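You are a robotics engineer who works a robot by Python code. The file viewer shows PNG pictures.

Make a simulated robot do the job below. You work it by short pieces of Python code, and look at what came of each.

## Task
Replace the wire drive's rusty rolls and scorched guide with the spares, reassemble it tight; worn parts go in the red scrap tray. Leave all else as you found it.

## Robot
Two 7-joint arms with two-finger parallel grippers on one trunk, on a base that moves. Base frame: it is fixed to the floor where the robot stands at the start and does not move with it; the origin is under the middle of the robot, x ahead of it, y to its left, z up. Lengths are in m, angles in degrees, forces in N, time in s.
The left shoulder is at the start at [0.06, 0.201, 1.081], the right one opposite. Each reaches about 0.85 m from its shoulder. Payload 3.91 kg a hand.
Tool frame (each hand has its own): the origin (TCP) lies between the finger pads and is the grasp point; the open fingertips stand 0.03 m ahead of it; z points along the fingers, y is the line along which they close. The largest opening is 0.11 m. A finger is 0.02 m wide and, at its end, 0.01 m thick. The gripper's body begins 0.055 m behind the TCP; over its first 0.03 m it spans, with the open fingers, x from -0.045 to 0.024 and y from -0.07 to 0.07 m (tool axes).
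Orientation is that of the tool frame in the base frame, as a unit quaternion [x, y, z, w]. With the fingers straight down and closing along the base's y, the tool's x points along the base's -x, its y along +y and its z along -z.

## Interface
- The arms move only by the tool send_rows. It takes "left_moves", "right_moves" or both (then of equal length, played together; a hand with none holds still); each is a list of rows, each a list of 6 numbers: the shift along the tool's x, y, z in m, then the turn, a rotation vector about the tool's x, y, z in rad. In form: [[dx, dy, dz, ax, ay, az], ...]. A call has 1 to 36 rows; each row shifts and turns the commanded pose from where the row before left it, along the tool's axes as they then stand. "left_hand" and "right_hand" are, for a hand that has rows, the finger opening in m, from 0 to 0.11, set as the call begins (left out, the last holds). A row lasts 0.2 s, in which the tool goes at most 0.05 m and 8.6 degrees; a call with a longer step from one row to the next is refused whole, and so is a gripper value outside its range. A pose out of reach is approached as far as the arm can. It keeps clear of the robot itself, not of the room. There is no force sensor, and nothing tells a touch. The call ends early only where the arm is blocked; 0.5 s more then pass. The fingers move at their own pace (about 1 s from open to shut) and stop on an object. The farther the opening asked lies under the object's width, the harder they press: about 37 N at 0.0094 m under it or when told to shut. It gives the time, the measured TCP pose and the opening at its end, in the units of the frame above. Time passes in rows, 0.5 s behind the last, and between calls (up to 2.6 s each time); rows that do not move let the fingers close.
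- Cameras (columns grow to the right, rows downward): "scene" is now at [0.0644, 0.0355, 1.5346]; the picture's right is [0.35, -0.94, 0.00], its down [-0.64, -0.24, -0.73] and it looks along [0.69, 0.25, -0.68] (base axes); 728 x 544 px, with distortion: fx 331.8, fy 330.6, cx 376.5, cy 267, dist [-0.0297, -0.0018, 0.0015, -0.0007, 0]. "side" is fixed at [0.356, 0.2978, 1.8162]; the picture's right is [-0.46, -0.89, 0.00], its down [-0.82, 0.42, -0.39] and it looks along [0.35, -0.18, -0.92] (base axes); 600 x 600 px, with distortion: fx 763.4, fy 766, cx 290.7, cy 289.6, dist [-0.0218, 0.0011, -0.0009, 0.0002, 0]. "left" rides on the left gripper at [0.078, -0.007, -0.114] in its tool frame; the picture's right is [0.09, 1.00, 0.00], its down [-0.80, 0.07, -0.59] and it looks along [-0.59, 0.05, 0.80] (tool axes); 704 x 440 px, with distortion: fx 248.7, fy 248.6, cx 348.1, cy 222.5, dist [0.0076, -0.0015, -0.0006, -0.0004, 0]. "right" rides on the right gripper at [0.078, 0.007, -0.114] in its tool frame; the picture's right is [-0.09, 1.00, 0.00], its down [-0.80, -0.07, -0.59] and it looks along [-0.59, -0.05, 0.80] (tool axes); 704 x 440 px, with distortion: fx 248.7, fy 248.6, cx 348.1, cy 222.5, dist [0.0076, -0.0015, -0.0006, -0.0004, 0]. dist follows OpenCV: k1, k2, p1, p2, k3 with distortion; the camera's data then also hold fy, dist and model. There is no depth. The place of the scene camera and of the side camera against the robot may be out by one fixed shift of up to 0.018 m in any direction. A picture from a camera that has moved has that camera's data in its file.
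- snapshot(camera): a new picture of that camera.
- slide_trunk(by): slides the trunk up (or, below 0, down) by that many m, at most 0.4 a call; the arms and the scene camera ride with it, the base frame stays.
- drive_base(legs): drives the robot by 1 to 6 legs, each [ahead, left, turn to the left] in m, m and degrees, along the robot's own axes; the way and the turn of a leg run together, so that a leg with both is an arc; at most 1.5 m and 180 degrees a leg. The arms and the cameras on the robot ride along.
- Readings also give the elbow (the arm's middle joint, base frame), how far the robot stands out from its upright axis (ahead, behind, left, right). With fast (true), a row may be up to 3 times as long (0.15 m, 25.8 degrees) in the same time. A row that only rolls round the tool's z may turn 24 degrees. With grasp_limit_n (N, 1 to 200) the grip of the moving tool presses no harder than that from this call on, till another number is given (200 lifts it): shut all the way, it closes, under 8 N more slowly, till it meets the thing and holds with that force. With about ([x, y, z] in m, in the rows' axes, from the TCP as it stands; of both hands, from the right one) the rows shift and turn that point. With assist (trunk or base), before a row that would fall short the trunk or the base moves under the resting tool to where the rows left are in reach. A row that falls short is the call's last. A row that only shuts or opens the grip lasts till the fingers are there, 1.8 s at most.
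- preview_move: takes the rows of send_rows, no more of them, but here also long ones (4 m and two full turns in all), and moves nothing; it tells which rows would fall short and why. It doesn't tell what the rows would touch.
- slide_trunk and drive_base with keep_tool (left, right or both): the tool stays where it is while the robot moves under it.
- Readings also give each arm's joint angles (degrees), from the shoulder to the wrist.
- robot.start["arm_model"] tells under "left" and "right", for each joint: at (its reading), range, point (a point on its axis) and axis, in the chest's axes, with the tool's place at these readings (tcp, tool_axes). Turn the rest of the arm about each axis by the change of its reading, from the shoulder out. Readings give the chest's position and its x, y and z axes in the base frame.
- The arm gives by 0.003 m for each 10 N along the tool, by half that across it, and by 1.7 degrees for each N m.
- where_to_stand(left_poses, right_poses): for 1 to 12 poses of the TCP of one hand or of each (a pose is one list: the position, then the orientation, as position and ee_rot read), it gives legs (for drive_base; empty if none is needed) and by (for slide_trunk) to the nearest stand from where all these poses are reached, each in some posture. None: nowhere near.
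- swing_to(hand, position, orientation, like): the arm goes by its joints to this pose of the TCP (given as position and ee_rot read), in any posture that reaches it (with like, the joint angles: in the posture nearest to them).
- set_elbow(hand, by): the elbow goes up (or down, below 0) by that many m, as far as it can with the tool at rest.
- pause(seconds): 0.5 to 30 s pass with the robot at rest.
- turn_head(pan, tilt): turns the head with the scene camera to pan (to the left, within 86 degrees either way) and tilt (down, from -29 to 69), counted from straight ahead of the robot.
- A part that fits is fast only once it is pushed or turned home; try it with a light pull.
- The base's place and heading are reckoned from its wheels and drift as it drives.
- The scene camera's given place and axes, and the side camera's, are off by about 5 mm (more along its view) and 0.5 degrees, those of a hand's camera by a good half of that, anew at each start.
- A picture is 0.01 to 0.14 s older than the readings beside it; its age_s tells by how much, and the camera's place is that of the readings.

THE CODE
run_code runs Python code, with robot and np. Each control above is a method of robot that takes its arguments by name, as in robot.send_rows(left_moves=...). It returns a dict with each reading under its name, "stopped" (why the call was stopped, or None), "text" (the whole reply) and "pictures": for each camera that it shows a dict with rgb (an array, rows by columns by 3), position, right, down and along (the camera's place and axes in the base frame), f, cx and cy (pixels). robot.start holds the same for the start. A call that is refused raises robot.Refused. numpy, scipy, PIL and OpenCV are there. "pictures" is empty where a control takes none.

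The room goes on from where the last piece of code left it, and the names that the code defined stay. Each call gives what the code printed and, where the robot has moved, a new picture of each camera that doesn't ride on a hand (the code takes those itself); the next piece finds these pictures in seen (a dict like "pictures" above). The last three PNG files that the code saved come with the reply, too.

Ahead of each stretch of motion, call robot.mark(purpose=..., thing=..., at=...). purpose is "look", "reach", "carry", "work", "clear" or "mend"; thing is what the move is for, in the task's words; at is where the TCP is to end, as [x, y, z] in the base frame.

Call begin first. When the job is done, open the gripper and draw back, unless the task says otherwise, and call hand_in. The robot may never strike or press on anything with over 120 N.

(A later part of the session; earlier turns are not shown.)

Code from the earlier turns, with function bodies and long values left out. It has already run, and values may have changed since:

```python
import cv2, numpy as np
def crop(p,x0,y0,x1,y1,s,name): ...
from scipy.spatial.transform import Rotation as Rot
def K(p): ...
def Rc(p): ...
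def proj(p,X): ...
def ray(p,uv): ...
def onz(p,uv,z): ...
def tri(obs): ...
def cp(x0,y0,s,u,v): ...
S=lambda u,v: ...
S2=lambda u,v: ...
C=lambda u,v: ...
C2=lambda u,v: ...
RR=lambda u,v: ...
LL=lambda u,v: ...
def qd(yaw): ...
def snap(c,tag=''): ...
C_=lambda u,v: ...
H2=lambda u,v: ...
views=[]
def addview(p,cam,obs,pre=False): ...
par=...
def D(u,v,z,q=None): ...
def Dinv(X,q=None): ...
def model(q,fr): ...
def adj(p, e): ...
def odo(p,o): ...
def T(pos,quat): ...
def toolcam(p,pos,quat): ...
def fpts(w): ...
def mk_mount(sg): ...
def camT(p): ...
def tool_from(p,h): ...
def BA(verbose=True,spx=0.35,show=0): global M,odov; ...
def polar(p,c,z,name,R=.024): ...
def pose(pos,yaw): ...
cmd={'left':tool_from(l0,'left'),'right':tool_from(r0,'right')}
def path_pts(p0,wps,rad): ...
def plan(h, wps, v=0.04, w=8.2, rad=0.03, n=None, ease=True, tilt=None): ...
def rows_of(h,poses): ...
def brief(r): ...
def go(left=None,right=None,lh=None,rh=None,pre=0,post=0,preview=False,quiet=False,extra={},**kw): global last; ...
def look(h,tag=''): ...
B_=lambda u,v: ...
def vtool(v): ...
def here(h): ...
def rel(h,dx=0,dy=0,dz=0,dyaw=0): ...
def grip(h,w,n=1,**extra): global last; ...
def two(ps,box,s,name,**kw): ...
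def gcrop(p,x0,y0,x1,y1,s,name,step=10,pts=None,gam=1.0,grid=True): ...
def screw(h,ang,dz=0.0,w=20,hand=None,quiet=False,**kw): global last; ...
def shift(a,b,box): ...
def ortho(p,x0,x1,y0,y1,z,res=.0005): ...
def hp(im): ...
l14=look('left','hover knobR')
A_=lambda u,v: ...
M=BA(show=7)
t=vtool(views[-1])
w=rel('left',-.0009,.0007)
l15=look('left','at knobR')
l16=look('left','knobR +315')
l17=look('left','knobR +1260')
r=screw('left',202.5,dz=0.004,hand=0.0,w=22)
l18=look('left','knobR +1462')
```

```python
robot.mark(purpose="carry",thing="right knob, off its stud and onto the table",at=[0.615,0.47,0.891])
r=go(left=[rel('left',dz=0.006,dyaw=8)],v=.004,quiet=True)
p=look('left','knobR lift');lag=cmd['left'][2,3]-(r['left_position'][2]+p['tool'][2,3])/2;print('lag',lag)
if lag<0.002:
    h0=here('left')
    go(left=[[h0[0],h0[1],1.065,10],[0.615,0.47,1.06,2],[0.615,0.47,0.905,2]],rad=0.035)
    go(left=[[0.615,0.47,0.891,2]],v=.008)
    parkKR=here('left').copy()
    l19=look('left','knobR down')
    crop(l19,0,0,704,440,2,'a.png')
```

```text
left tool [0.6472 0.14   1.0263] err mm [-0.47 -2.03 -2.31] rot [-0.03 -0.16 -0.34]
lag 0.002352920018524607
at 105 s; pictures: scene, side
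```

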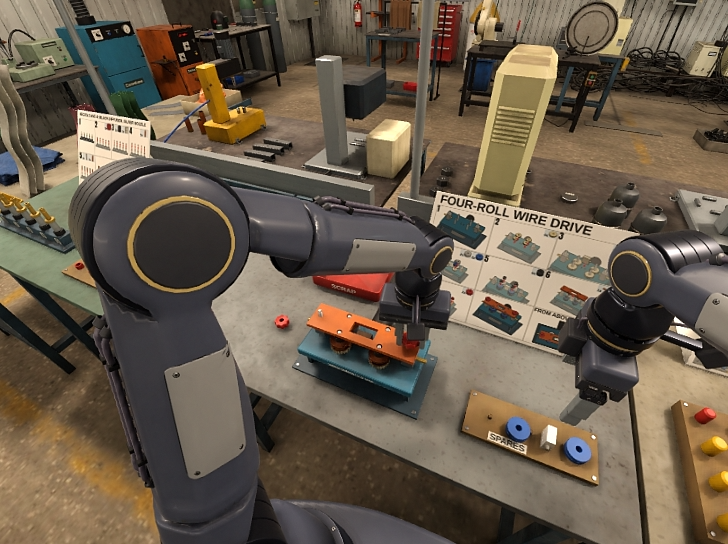

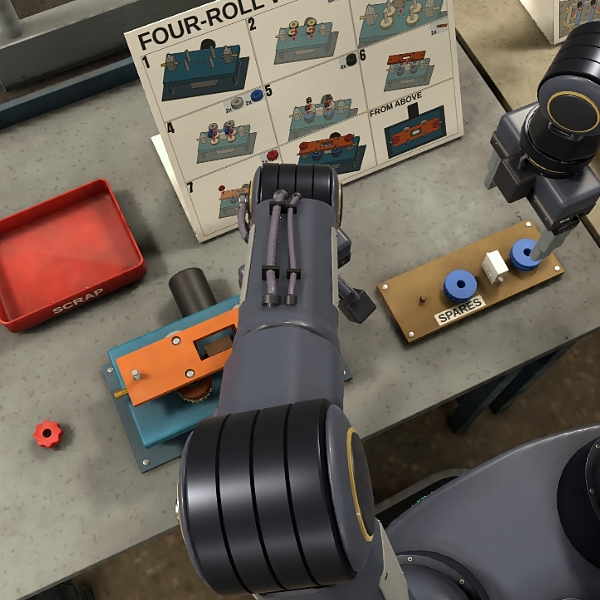

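```python
l19=p;print(r['text'])
l19b=look('left','again')
two([l18,l19],(280,110,430,260),5,'a.png',X=list(M.values()))
two([l18,l19],(335,185,368,215),20,'b.png',step=5,gam=.5)
crop(seen['scene'],370,300,450,380,12,'c.png')
```

```text
time_s: 105.0
left_position: [0.6483, 0.141, 1.0262]
left_ee_rot: [-0.084, 0.996, -0.001, 0.001]
left_opening: 0.0303
left_joint angles: [-30.3, 26.6, -10.9, 102.5, -16.3, 59.2, 39.2]
left_elbow: [0.4119, 0.273, 1.3925]
right_position: [0.5969, -0.1023, 1.1098]
right_ee_rot: [-0.69, 0.724, 0.0, -0.001]
right_opening: 0.0854
right_joint angles: [-20.9, 10.2, 3.1, 104.9, -19.8, 74.3, -56.1]
right_elbow: [0.3354, -0.2551, 1.4013]
left joints allow a turn about the tool's z of: [230.0, -200.0]
trunk travel left (down, up): [-0.525, 0.065]
robot x, y, heading: [0.2199, 0.0403, -0.2]
stands out: [0.48, 0.287, 0.297, 0.367]
chest position: [0.224, 0.0385, 1.0799]
chest axes: [[1.0, 0.0026, -0.0017], [-0.0026, 1.0, 0.0003], [0.0017, -0.0003, 1.0]]
head pan, tilt: [20.3, 42.9]
  left tool [0.6472 0.14   1.0263] err mm [-0.47 -2.03 -2.31] rot [-0.03 -0.16 -0.34]
at 105 s; pictures: a.png, b.png, c.png
```

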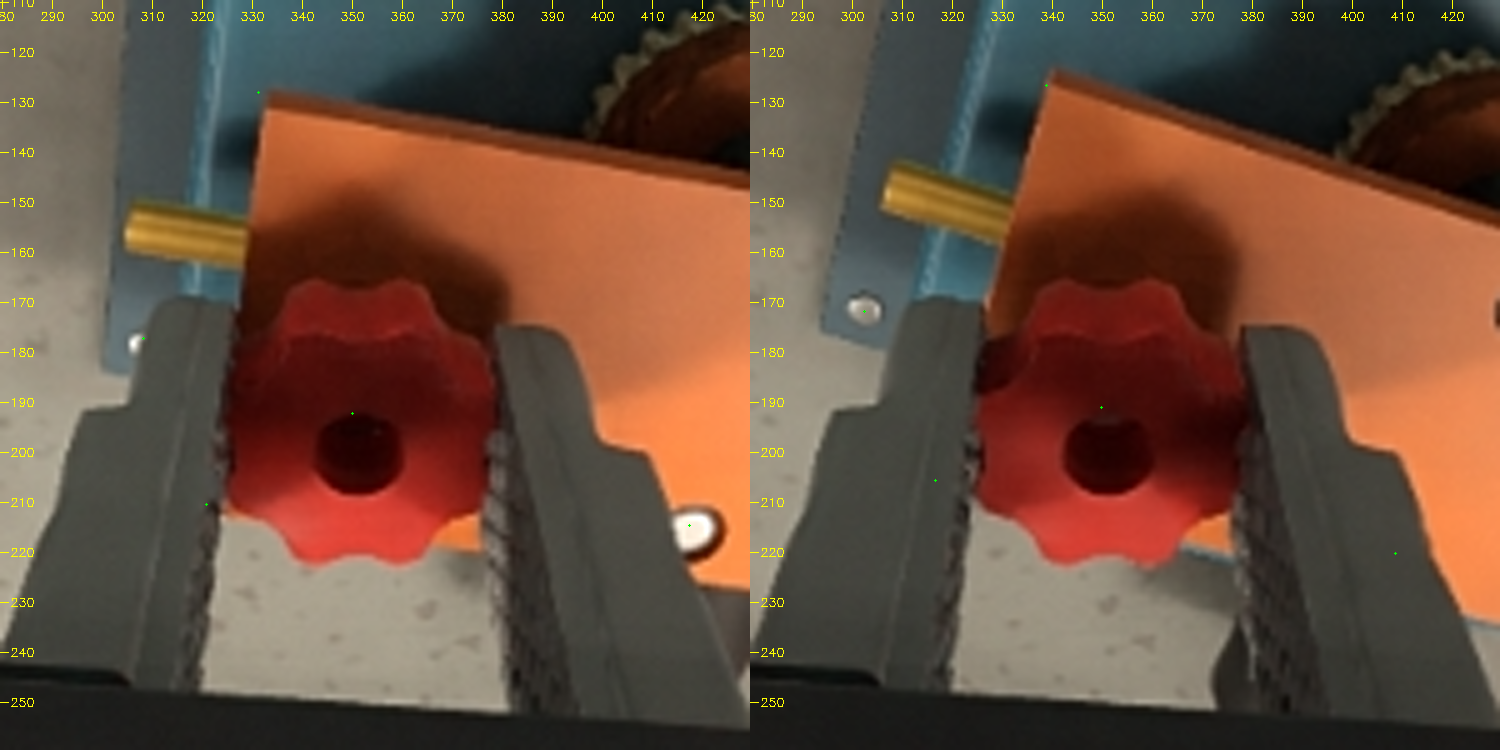

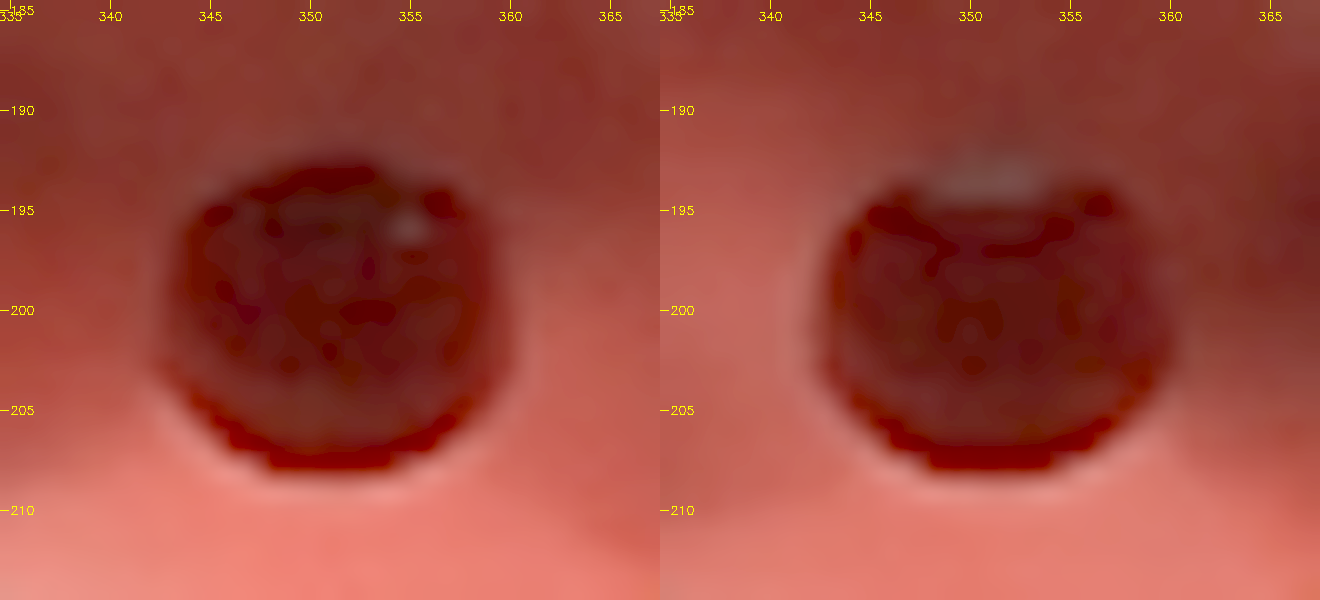

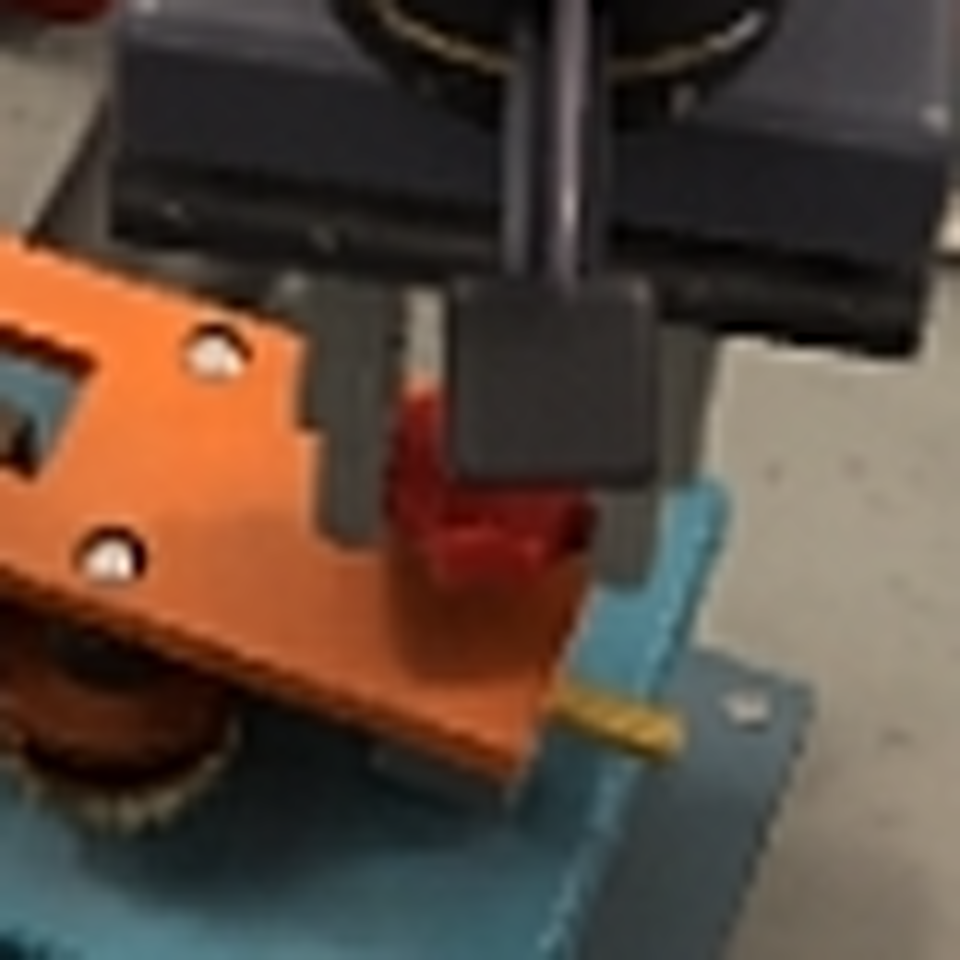

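```python
r=go(left=[rel('left',dz=0.010)],v=.005,quiet=True)
p=look('left','knobR lift2');lag=cmd['left'][2,3]-(r['left_position'][2]+p['tool'][2,3])/2;print('lag',lag)
if lag<0.003:
    h0=here('left')
    go(left=[[h0[0],h0[1],1.07,10],[0.615,0.47,1.06,2],[0.615,0.47,0.905,2]],rad=0.03)
    go(left=[[0.615,0.47,0.891,2]],v=.008)
    parkKR=here('left').copy()
    l19=look('left','knobR down')
    crop(l19,0,0,704,440,2,'a.png')
```

```text
left tool [0.6468 0.1404 1.0389] err mm [-0.92 -1.58  0.3 ] rot [-0.04 -0.09 -0.29]
lag 0.00014957900445855543
t 109.9 stopped None
  left [0.6155, 0.469, 0.9047] cmd [0.615 0.47  0.905] yaw 2.0 open 0.0303 j [11.2, 28.1, -26.1, 103.5, -7.4, 39.6, -26.3]
  right [0.5982, -0.1012, 1.1103] cmd [ 0.6  -0.1   1.11] yaw 87.5 open 0.0854 j [-20.9, 10.3, 3.1, 104.9, -19.8, 74.3, -56.1]
t 111.0 stopped None
  left [0.6173, 0.4686, 0.8915] cmd [0.615 0.47  0.891] yaw 2.0 open 0.0303 j [12.2, 30.0, -25.6, 103.5, -6.9, 37.5, -26.6]
  right [0.5982, -0.1012, 1.1103] cmd [ 0.6  -0.1   1.11] yaw 87.5 open 0.0854 j [-20.9, 10.3, 3.1, 104.9, -19.8, 74.3, -56.1]
  left tool [0.6158 0.4677 0.8928] err mm [ 0.78 -2.33  1.8 ] rot [ 0.15 -0.13 -0.11]
at 111 s; pictures: scene, side, a.png
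```

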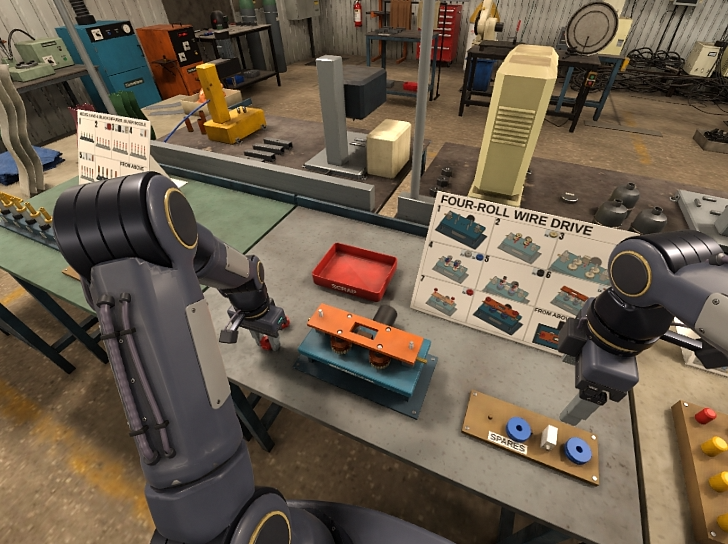

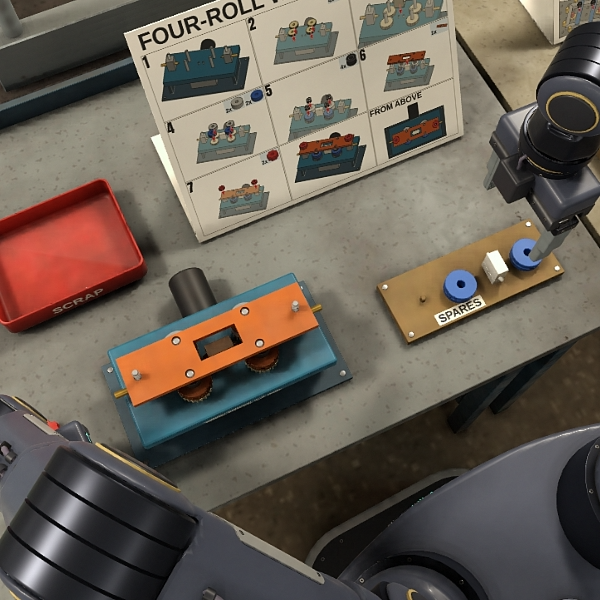

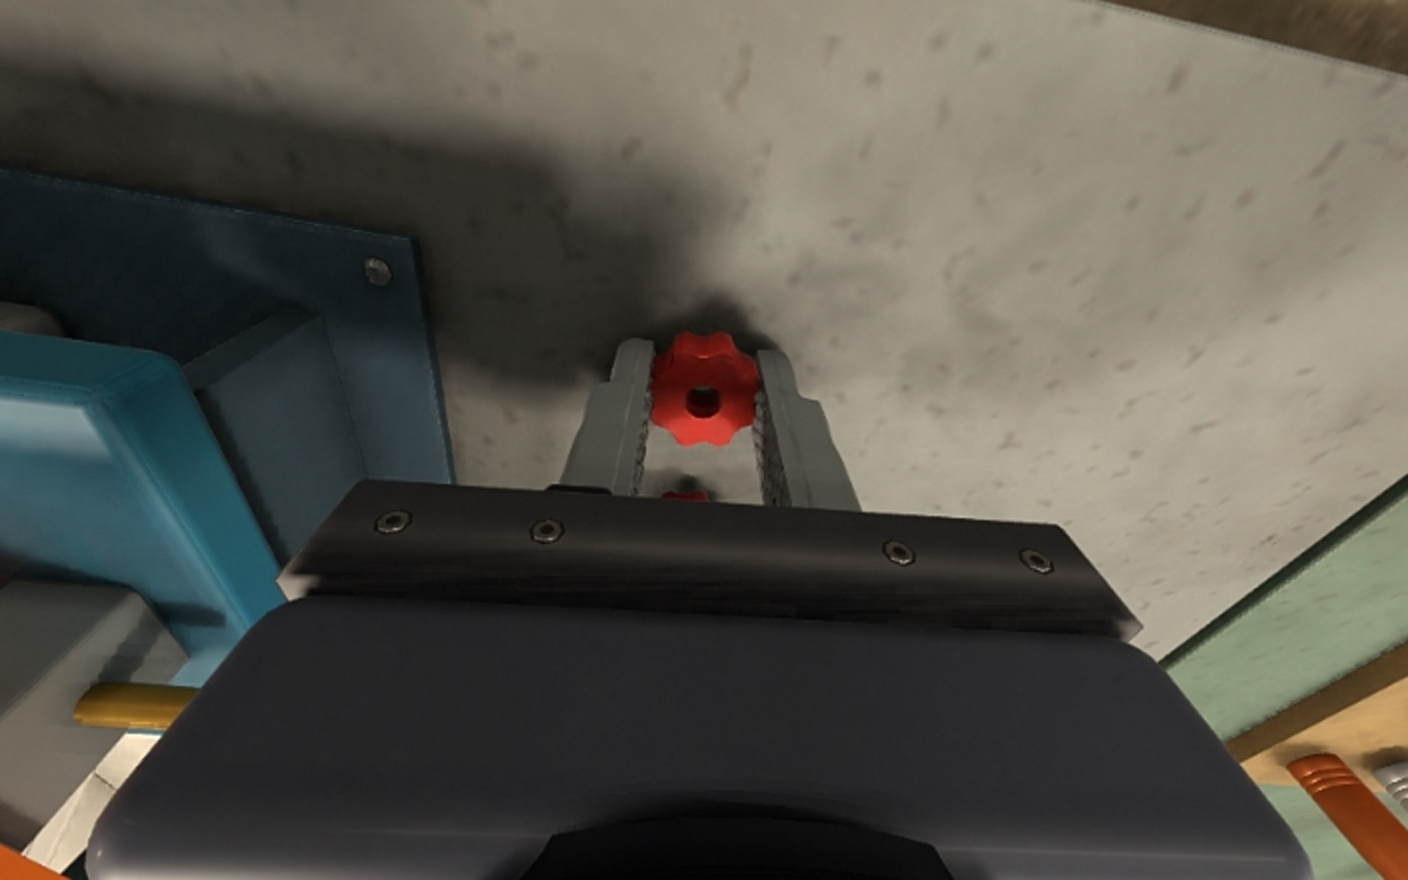

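```python
robot.mark(purpose="clear",thing="right knob, set down on the table",at=[0.615,0.47,1.04])
grip('left',0.05)
robot.mark(purpose="reach",thing="cover plate of the wire drive",at=[0.6555,0.2387,0.993])
r=go(left=[[0.615,0.47,1.05,2]],right=[[0.652,0.21,1.10,87.5],[0.6555,0.2387,1.05,87.5]],rad=.04)
r2=look('right','hover plate')
gcrop(r2,230,0,470,270,4,'a.png',pts=proj(r2['pc'],list(M.values())))
crop(r2,0,0,704,440,2,'b.png')
```

```text
t 111.8 stopped None
  left [0.6157, 0.4683, 0.8901] cmd [0.615 0.47  0.891] yaw 2.0 open 0.0505 j [12.4, 30.2, -25.5, 103.5, -6.8, 37.5, -26.7]
  right [0.5982, -0.1012, 1.1103] cmd [ 0.6  -0.1   1.11] yaw 87.5 open 0.0854 j [-20.9, 10.3, 3.1, 104.9, -19.8, 74.3, -56.1]
t 114.6 stopped None
  left [0.6159, 0.4682, 1.0503] cmd [0.615 0.47  1.05 ] yaw 2.0 open 0.0505 j [1.9, 12.5, -26.8, 95.3, -13.5, 64.3, -21.0]
  right [0.6546, 0.2362, 1.051] cmd [0.6555 0.2387 1.05  ] yaw 87.5 open 0.0854 j [-45.2, 59.9, 9.3, 57.4, -20.9, 79.7, -29.4]
  right tool [0.6536 0.2365 1.0499] err mm [-1.91 -2.15 -0.06] rot [ 0.04  0.07 -0.26]
at 115 s; pictures: scene, side, a.png, b.png
```

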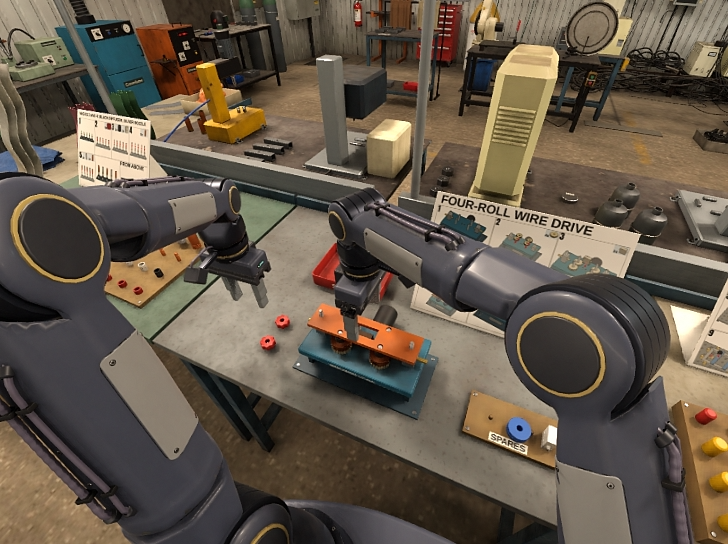

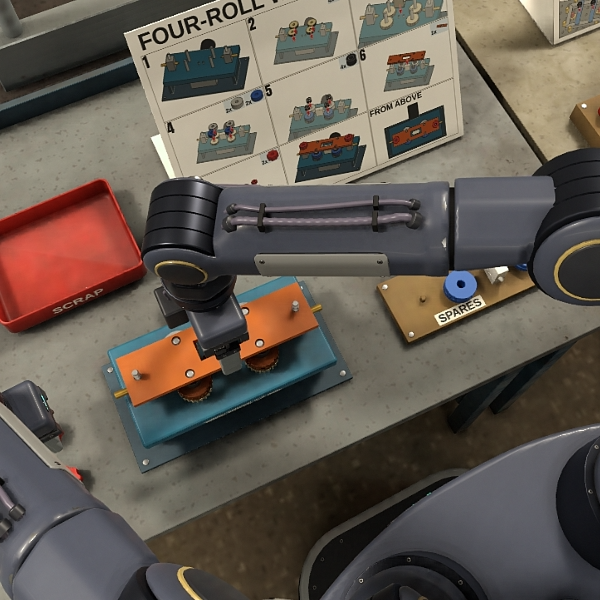

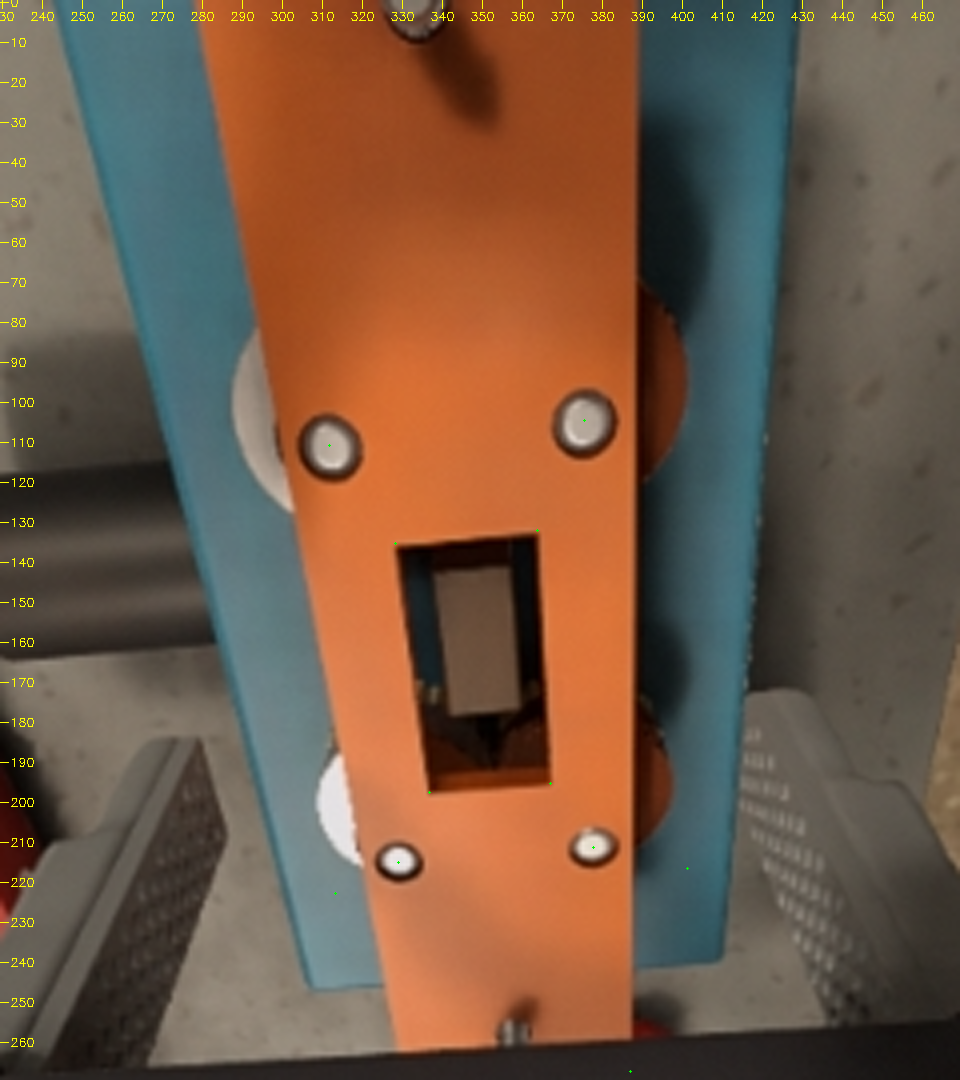

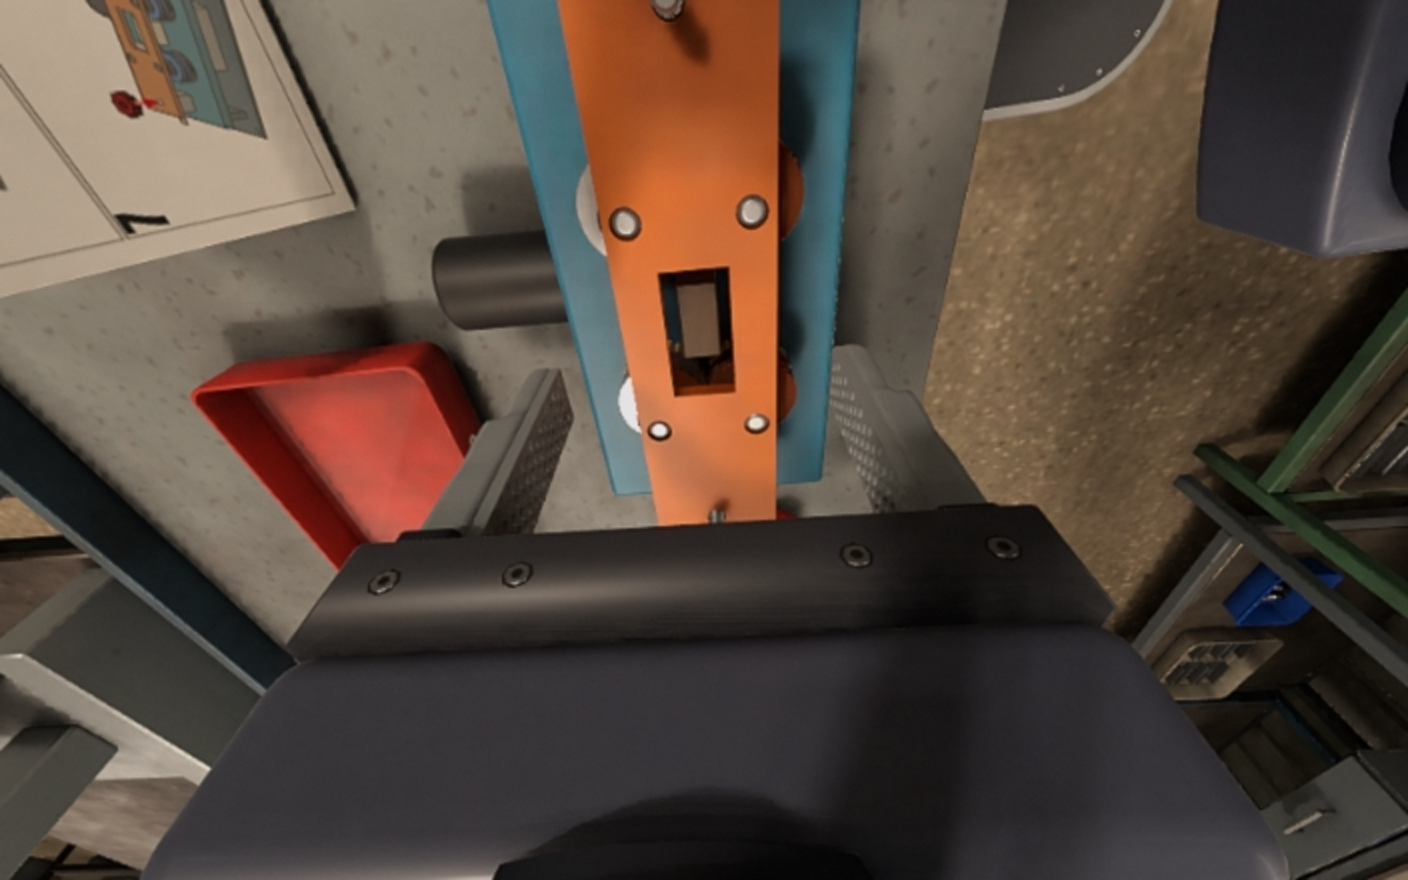

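```python
A_=lambda u,v:cp(230,0,4,u,v)
addview(r2,'right',dict(pBR=A_(331,448),pFR=A_(585,424),pBL=A_(399,862),pFL=A_(594,847),wBR=A_(396,546),wFR=A_(539,533),wBL=A_(429,794),wFL=A_(552,784)))
M=BA(show=9)
t=vtool(views[-1]);rv=(Rot.from_matrix(t[:3,:3]@qd(par['yaw']+90).as_matrix().T)).as_rotvec(degrees=True)
d=D(0,0,0.993)-t[:3,3];print(t[:3,3],d,rv)
w=rel('right',*d,-rv[2]);print(w)
go(right=[w],v=.025)
r3=look('right','at plate open')
grip('right',0.0)
r4=look('right','at plate shut')
plate_grasp=here('right').copy()
two([r3,r4],(250,0,450,270),4,'a.png',X=list(M.values()))
```

```text
9 left rms 0.18 e [-0.55  0.52 -0.23] [-0.04 -0.   -0.04] {}
10 right rms 0.16 e [-0.1  -0.13 -0.22] [ 0.01 -0.01 -0.  ] {}
{'cx': 0.6527, 'cy': 0.2372, 'yaw': -2.5282, 'bx': 0.0649, 'by': 0.135, 'bz': 0.8644, 'px': 0.0214, 'py': 0.0429, 'pz': 0.981, 'ky': 0.0979, 'kz': 1.0009, 'lx': 0.0297, 'ly': 0.1141, 'wx': 0.0127, 'wy': 0.0258, 'sx': 0.6179, 'sy': -0.1117, 'syaw': -2.4197, 'sbx': 0.037, 'sby': 0.1122, 'sbz': 0.8702}
{'rollA': array([ 0.6123, -0.0877,  0.8848]), 'rollB': array([ 0.6101, -0.192 ,  0.8859])}
{'side': (array([ 5.1, -2.9,  8.5]), array([-0.01, -0.16,  0.2 ])), 'scene': (array([ 5.2,  1.8, 15.6]), array([-0.38, -0.37,  0.  ])), 'left': (array([-2.6,  0.4,  3.9]), array([ 0.08,  0.26, -0.02])), 'right': (array([ 0.1, -3.6,  0.9]), array([-0.11, -0.02, -0.23]))} [ 0.0026 -0.0011  0.0009]
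left [[0.5, 0.1], [0.4, 0.2], [0.3, -0.1], [-0.1, 0.1]]
right [[0.4, 0.7], [0.3, -0.4], [-0.1, 0.1], [-0.4, 0.0]]
[0.6537 0.2363 1.05  ] [-0.001  0.001 -0.057] [ 0.0243  0.0625 -0.2377]
[ 0.6545  0.2397  0.993  87.7377]
t 116.2 stopped None
  left [0.6159, 0.4683, 1.0502] cmd [0.615 0.47  1.05 ] yaw 2.0 open 0.0505 j [1.9, 12.5, -26.8, 95.3, -13.5, 64.4, -21.0]
  right [0.6519, 0.2383, 0.9951] cmd [0.6545 0.2397 0.993 ] yaw 87.7 open 0.0854 j [-44.0, 63.0, 8.7, 62.3, -21.8, 71.9, -28.7]
  right tool [0.6528 0.2383 0.9945] err mm [-1.74 -1.36  1.52] rot [0.01 0.05 0.06]
t 117.5 stopped None
  left [0.616, 0.4684, 1.0501] cmd [0.615 0.47  1.05 ] yaw 2.0 open 0.0505 j [1.9, 12.5, -26.8, 95.3, -13.5, 64.4, -21.0]
  right [0.6525, 0.2387, 0.9944] cmd [0.6545 0.2397 0.993 ] yaw 87.7 open 0.0589 j [-44.0, 62.9, 8.7, 62.4, -21.8, 72.0, -28.7]
  right tool [0.654  0.237  0.9951] err mm [-0.48 -2.65  2.14] rot [-0.04  0.12  0.07]
at 118 s; pictures: scene, side, a.png
```

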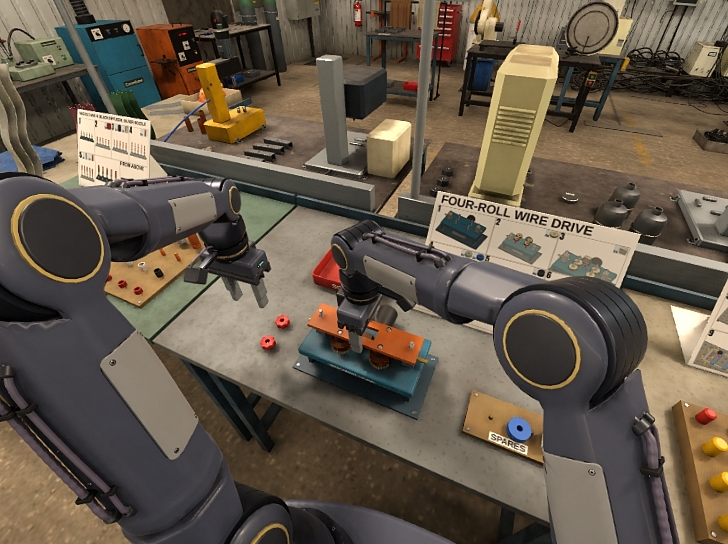

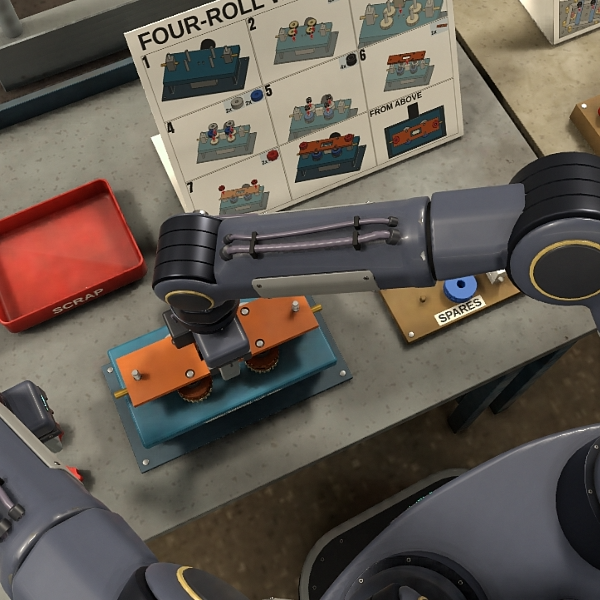

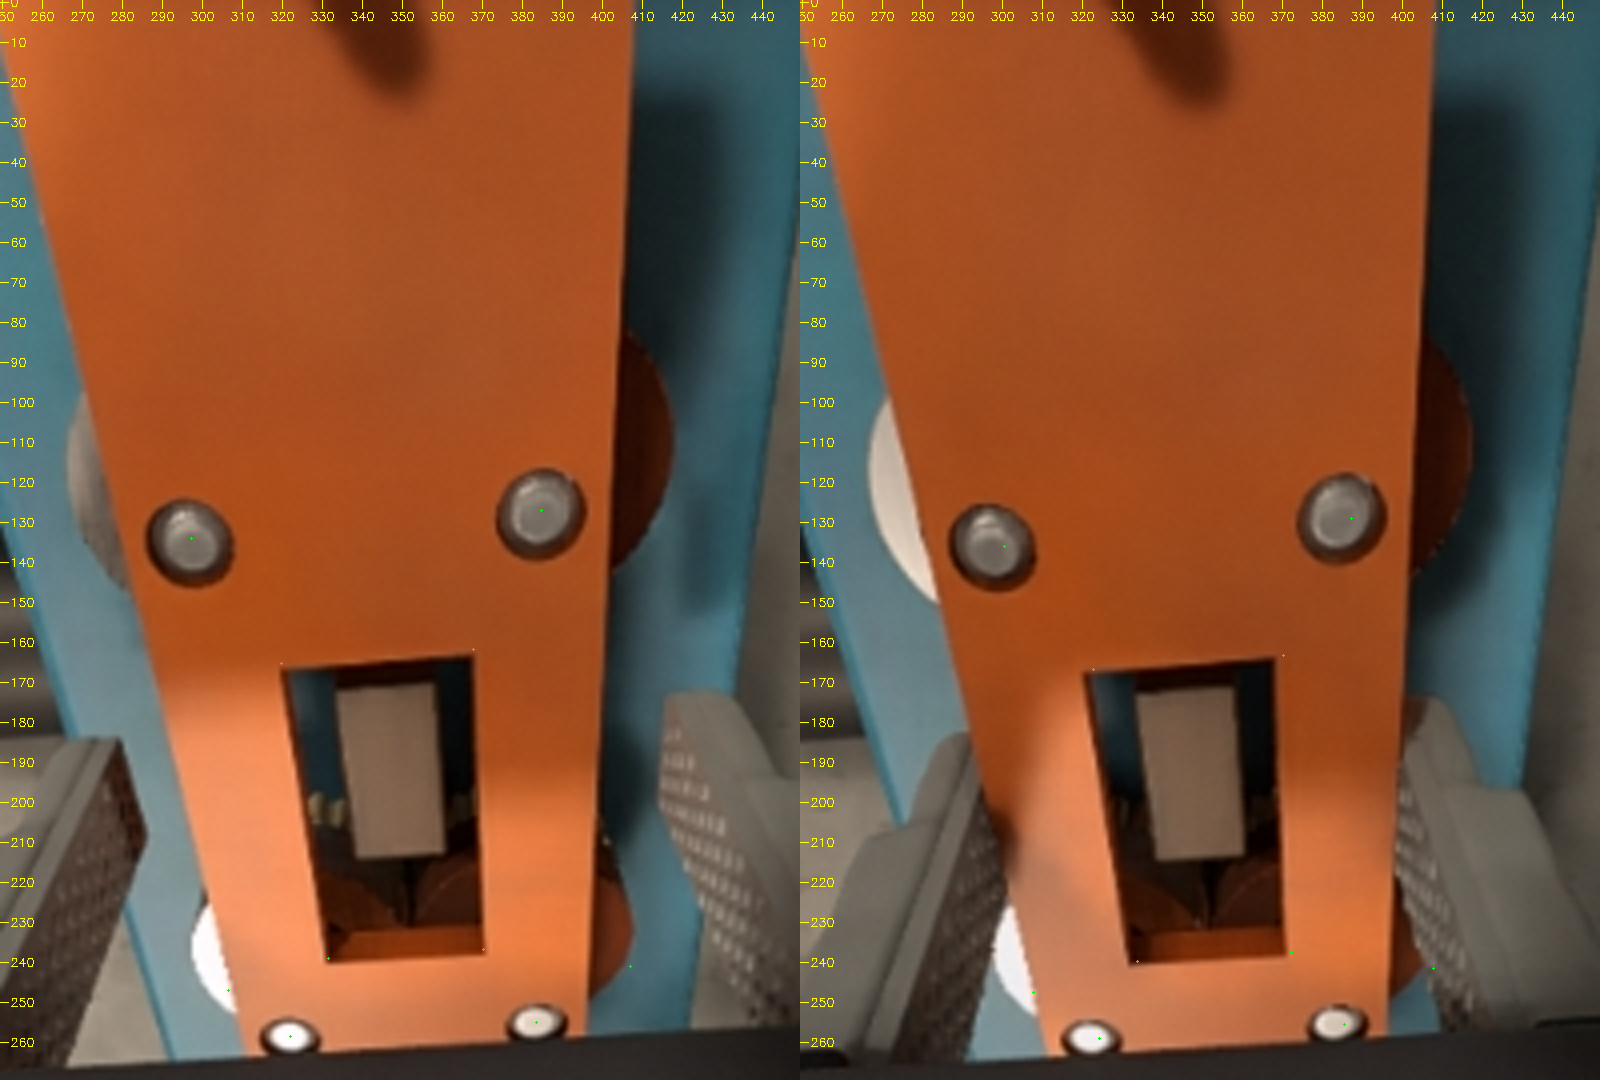

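```python
robot.mark(purpose="carry",thing="cover plate, off the drive and held aside",at=[0.56,-0.30,1.10])
go(right=[rel('right',dz=0.029)],v=.006)
r5=look('right','plate lifted 29')
two([r4,r5],(250,0,450,270),4,'a.png',X=list(M.values()))
crop(robot.snapshot(camera='scene')['pictures']['scene'],285,275,445,405,8,'b.png')
ll=look('left','plate lifted')
```

```text
t 119.4 stopped None
  left [0.616, 0.4683, 1.0502] cmd [0.615 0.47  1.05 ] yaw 2.0 open 0.0505 j [1.9, 12.5, -26.8, 95.3, -13.5, 64.4, -21.0]
  right [0.6531, 0.2386, 1.0227] cmd [0.6545 0.2397 1.022 ] yaw 87.7 open 0.0589 j [-44.6, 61.4, 9.0, 59.9, -21.3, 76.0, -29.3]
  right tool [0.6542 0.2387 1.023 ] err mm [-0.31 -0.94  1.04] rot [-0.13  0.01  0.03]
  left tool [0.6152 0.4675 1.0502] err mm [ 0.18 -2.46  0.25] rot [ 0.04 -0.03 -0.03]
at 119 s; pictures: scene, side, a.png, b.png
```

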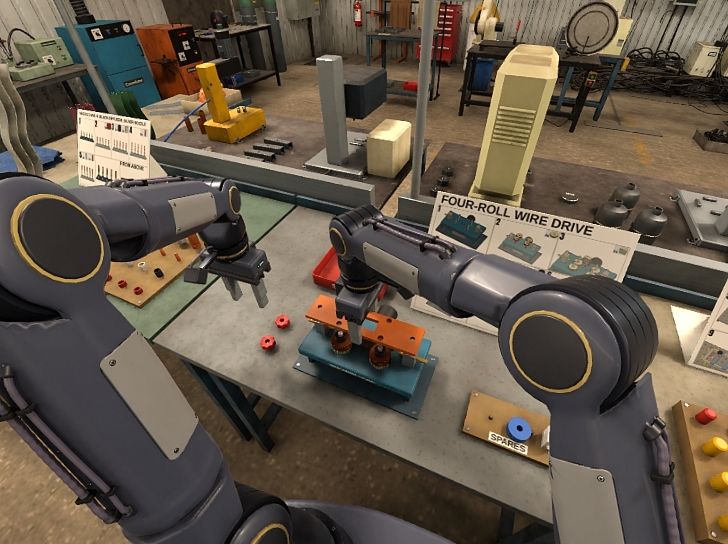

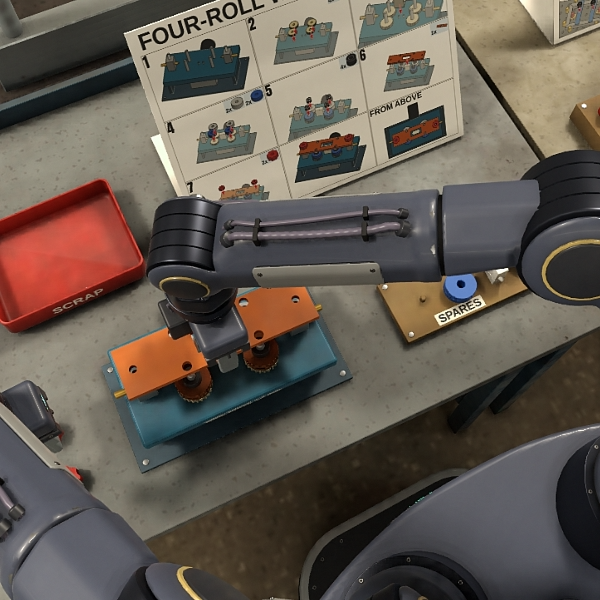

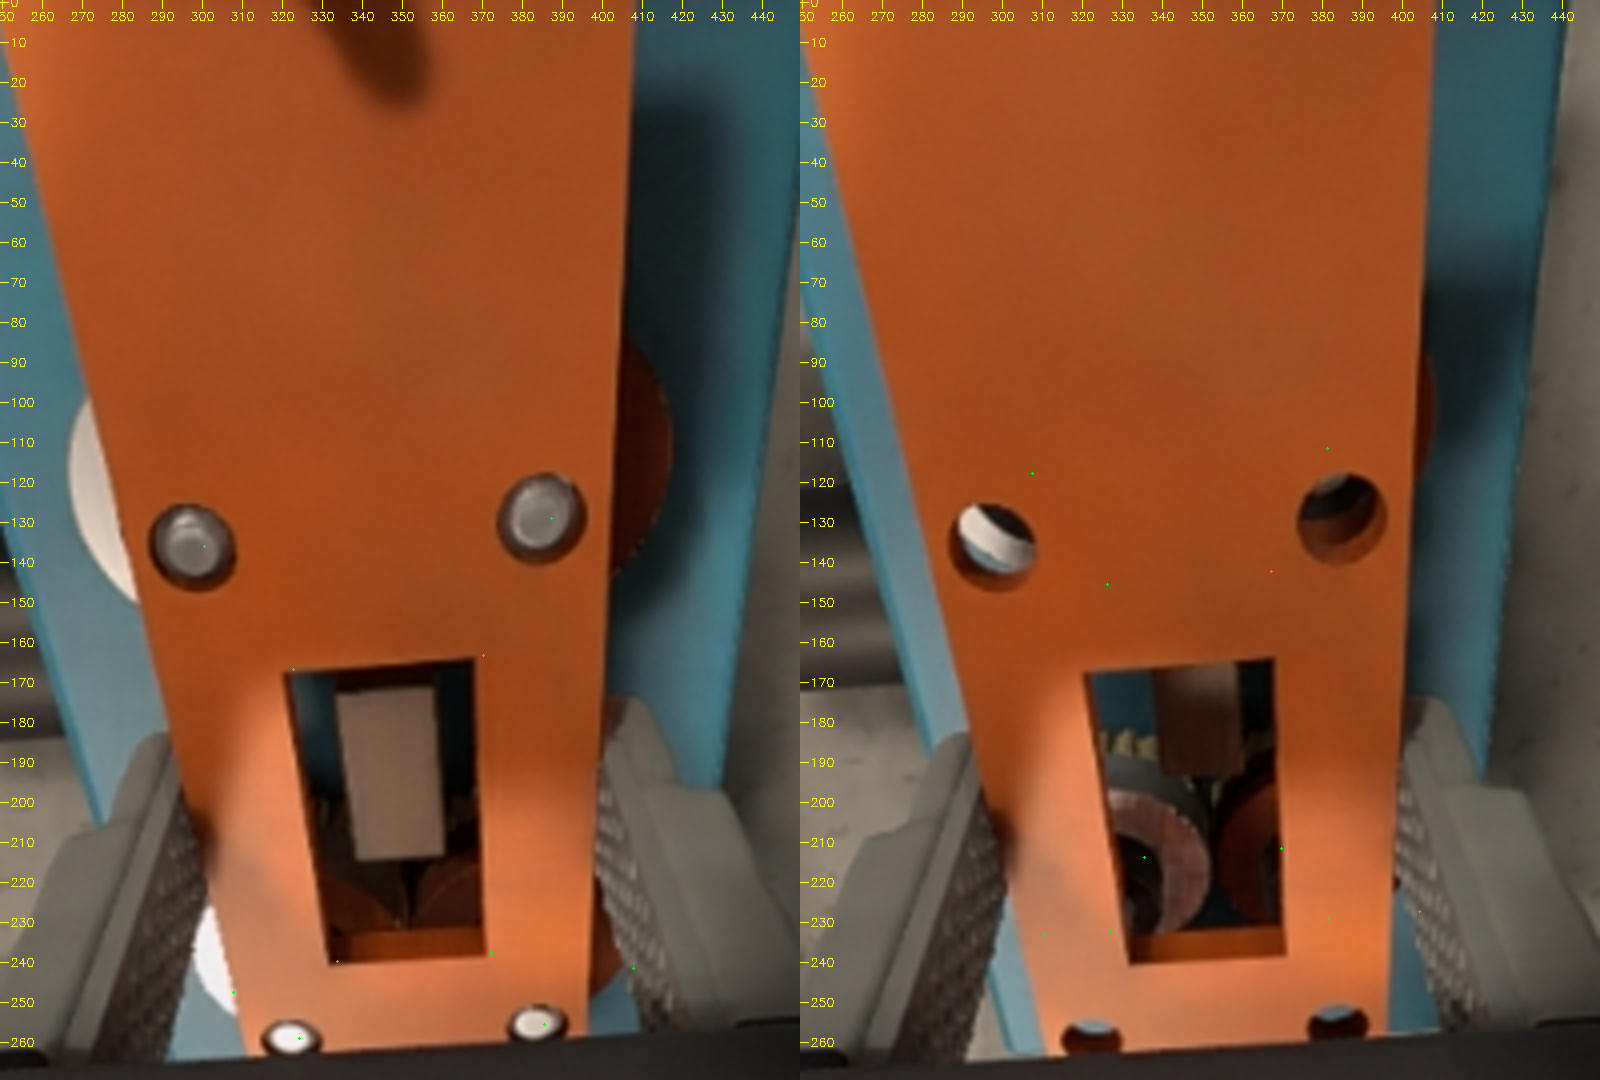

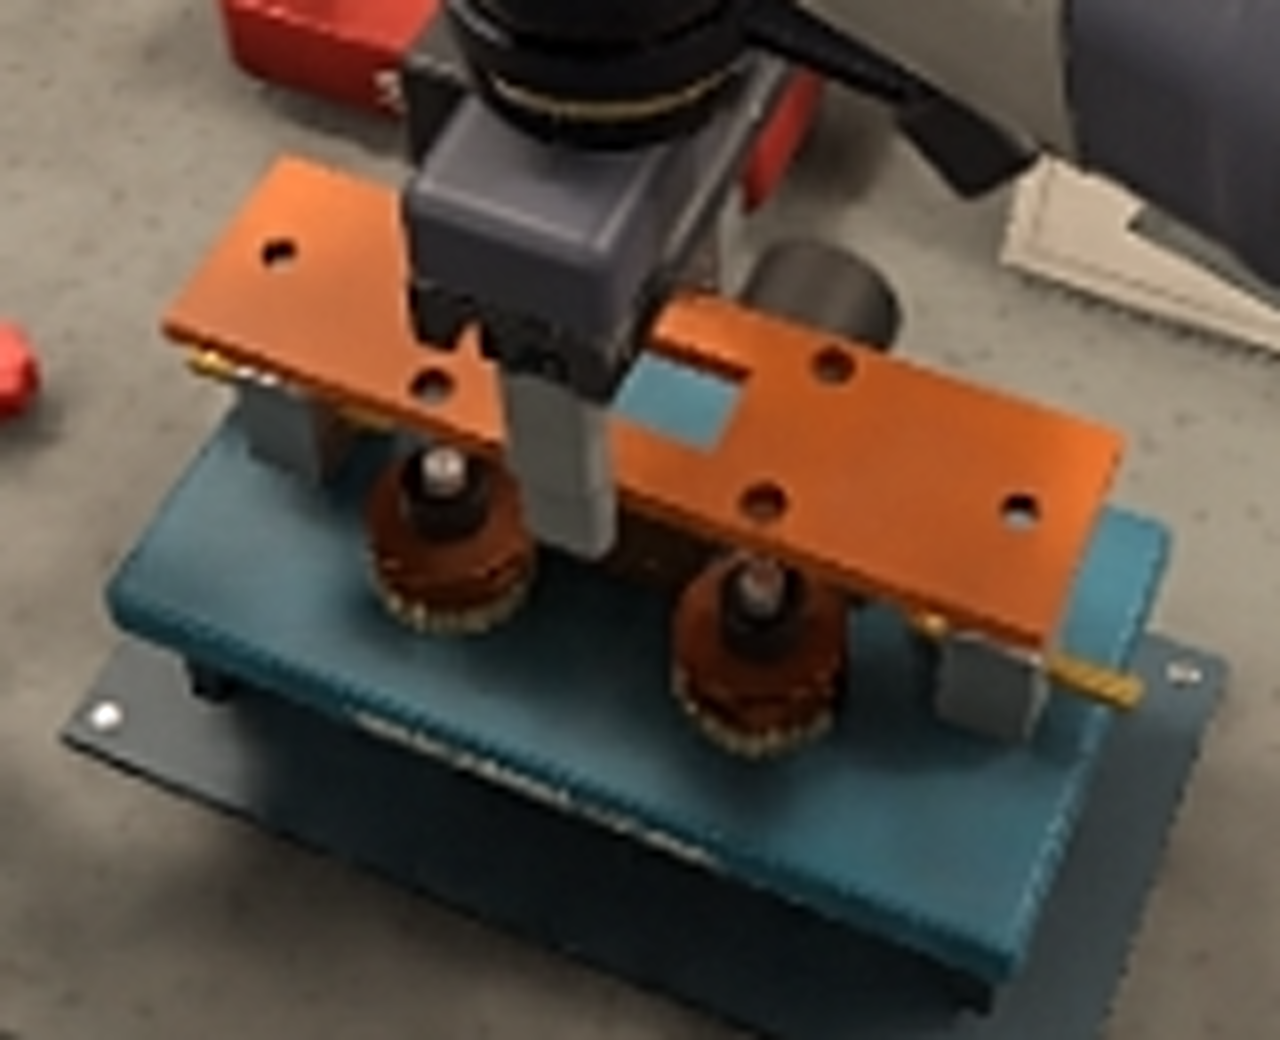

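```python
ref_side_plate=seen['side'];ref_scene_plate=seen['scene']
h0=here('right')
go(right=[[h0[0],h0[1],1.085,h0[3]],[0.56,-0.42,1.09,h0[3]]],rad=.04,v=.045)
r6=look('right','plate aside')
sd3=robot.snapshot(camera='side')['pictures']['side'];sc3=robot.snapshot(camera='scene')['pictures']['scene']
l20=look('left','open drive')
gcrop(sd3,100,275,340,455,6,'a.png',gam=.8)
gcrop(sc3,290,300,440,405,10,'b.png',gam=.8)
gcrop(l20,0,40,300,260,5,'c.png',gam=.8)
print(shift(r5,r6,(280,115,400,175)))
```

```text
t 123.9 stopped None
  left [0.6154, 0.4683, 1.05] cmd [0.615 0.47  1.05 ] yaw 2.0 open 0.0505 j [2.0, 12.7, -26.8, 95.1, -13.4, 64.4, -21.2]
  right [0.5584, -0.4209, 1.0891] cmd [ 0.56 -0.42  1.09] yaw 87.7 open 0.0589 j [12.6, 2.5, -20.0, 96.6, -17.0, 70.7, -115.9]
  right tool [ 0.5579 -0.4219  1.0878] err mm [-2.08 -1.92 -2.18] rot [-0.05  0.07  0.08]
  left tool [0.6161 0.4669 1.0515] err mm [ 1.07 -3.13  1.46] rot [ 0.12 -0.03 -0.06]
Traceback (most recent call last):
  File "code35", line 11, in <module>
    print(shift(r5,r6,(280,115,400,175)))
          ~~~~~^^^^^^^^^^^^^^^^^^^^^^^^^
  File "code22", line 8, in shift
    cc,W=cv2.findTransformECC(A,B,W,cv2.MOTION_TRANSLATION,(3,100,1e-6),None,1)
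         ~~~~~~~~~~~~~~~~~~~~^^^^^^^^^^^^^^^^^^^^^^^^^^^^^^^^^^^^^^^^^^^^^^^^^^
cv2.error: OpenCV(4.12.0) /io/opencv/modules/video/src/ecc.cpp:589: error: (-7:Iterations do not converge) The algorithm stopped before its convergence. The correlation is going to be minimized. Images may be uncorrelated or non-overlapped in function 'findTransformECC'
at 124 s; pictures: scene, side, a.png, b.png, c.png
```

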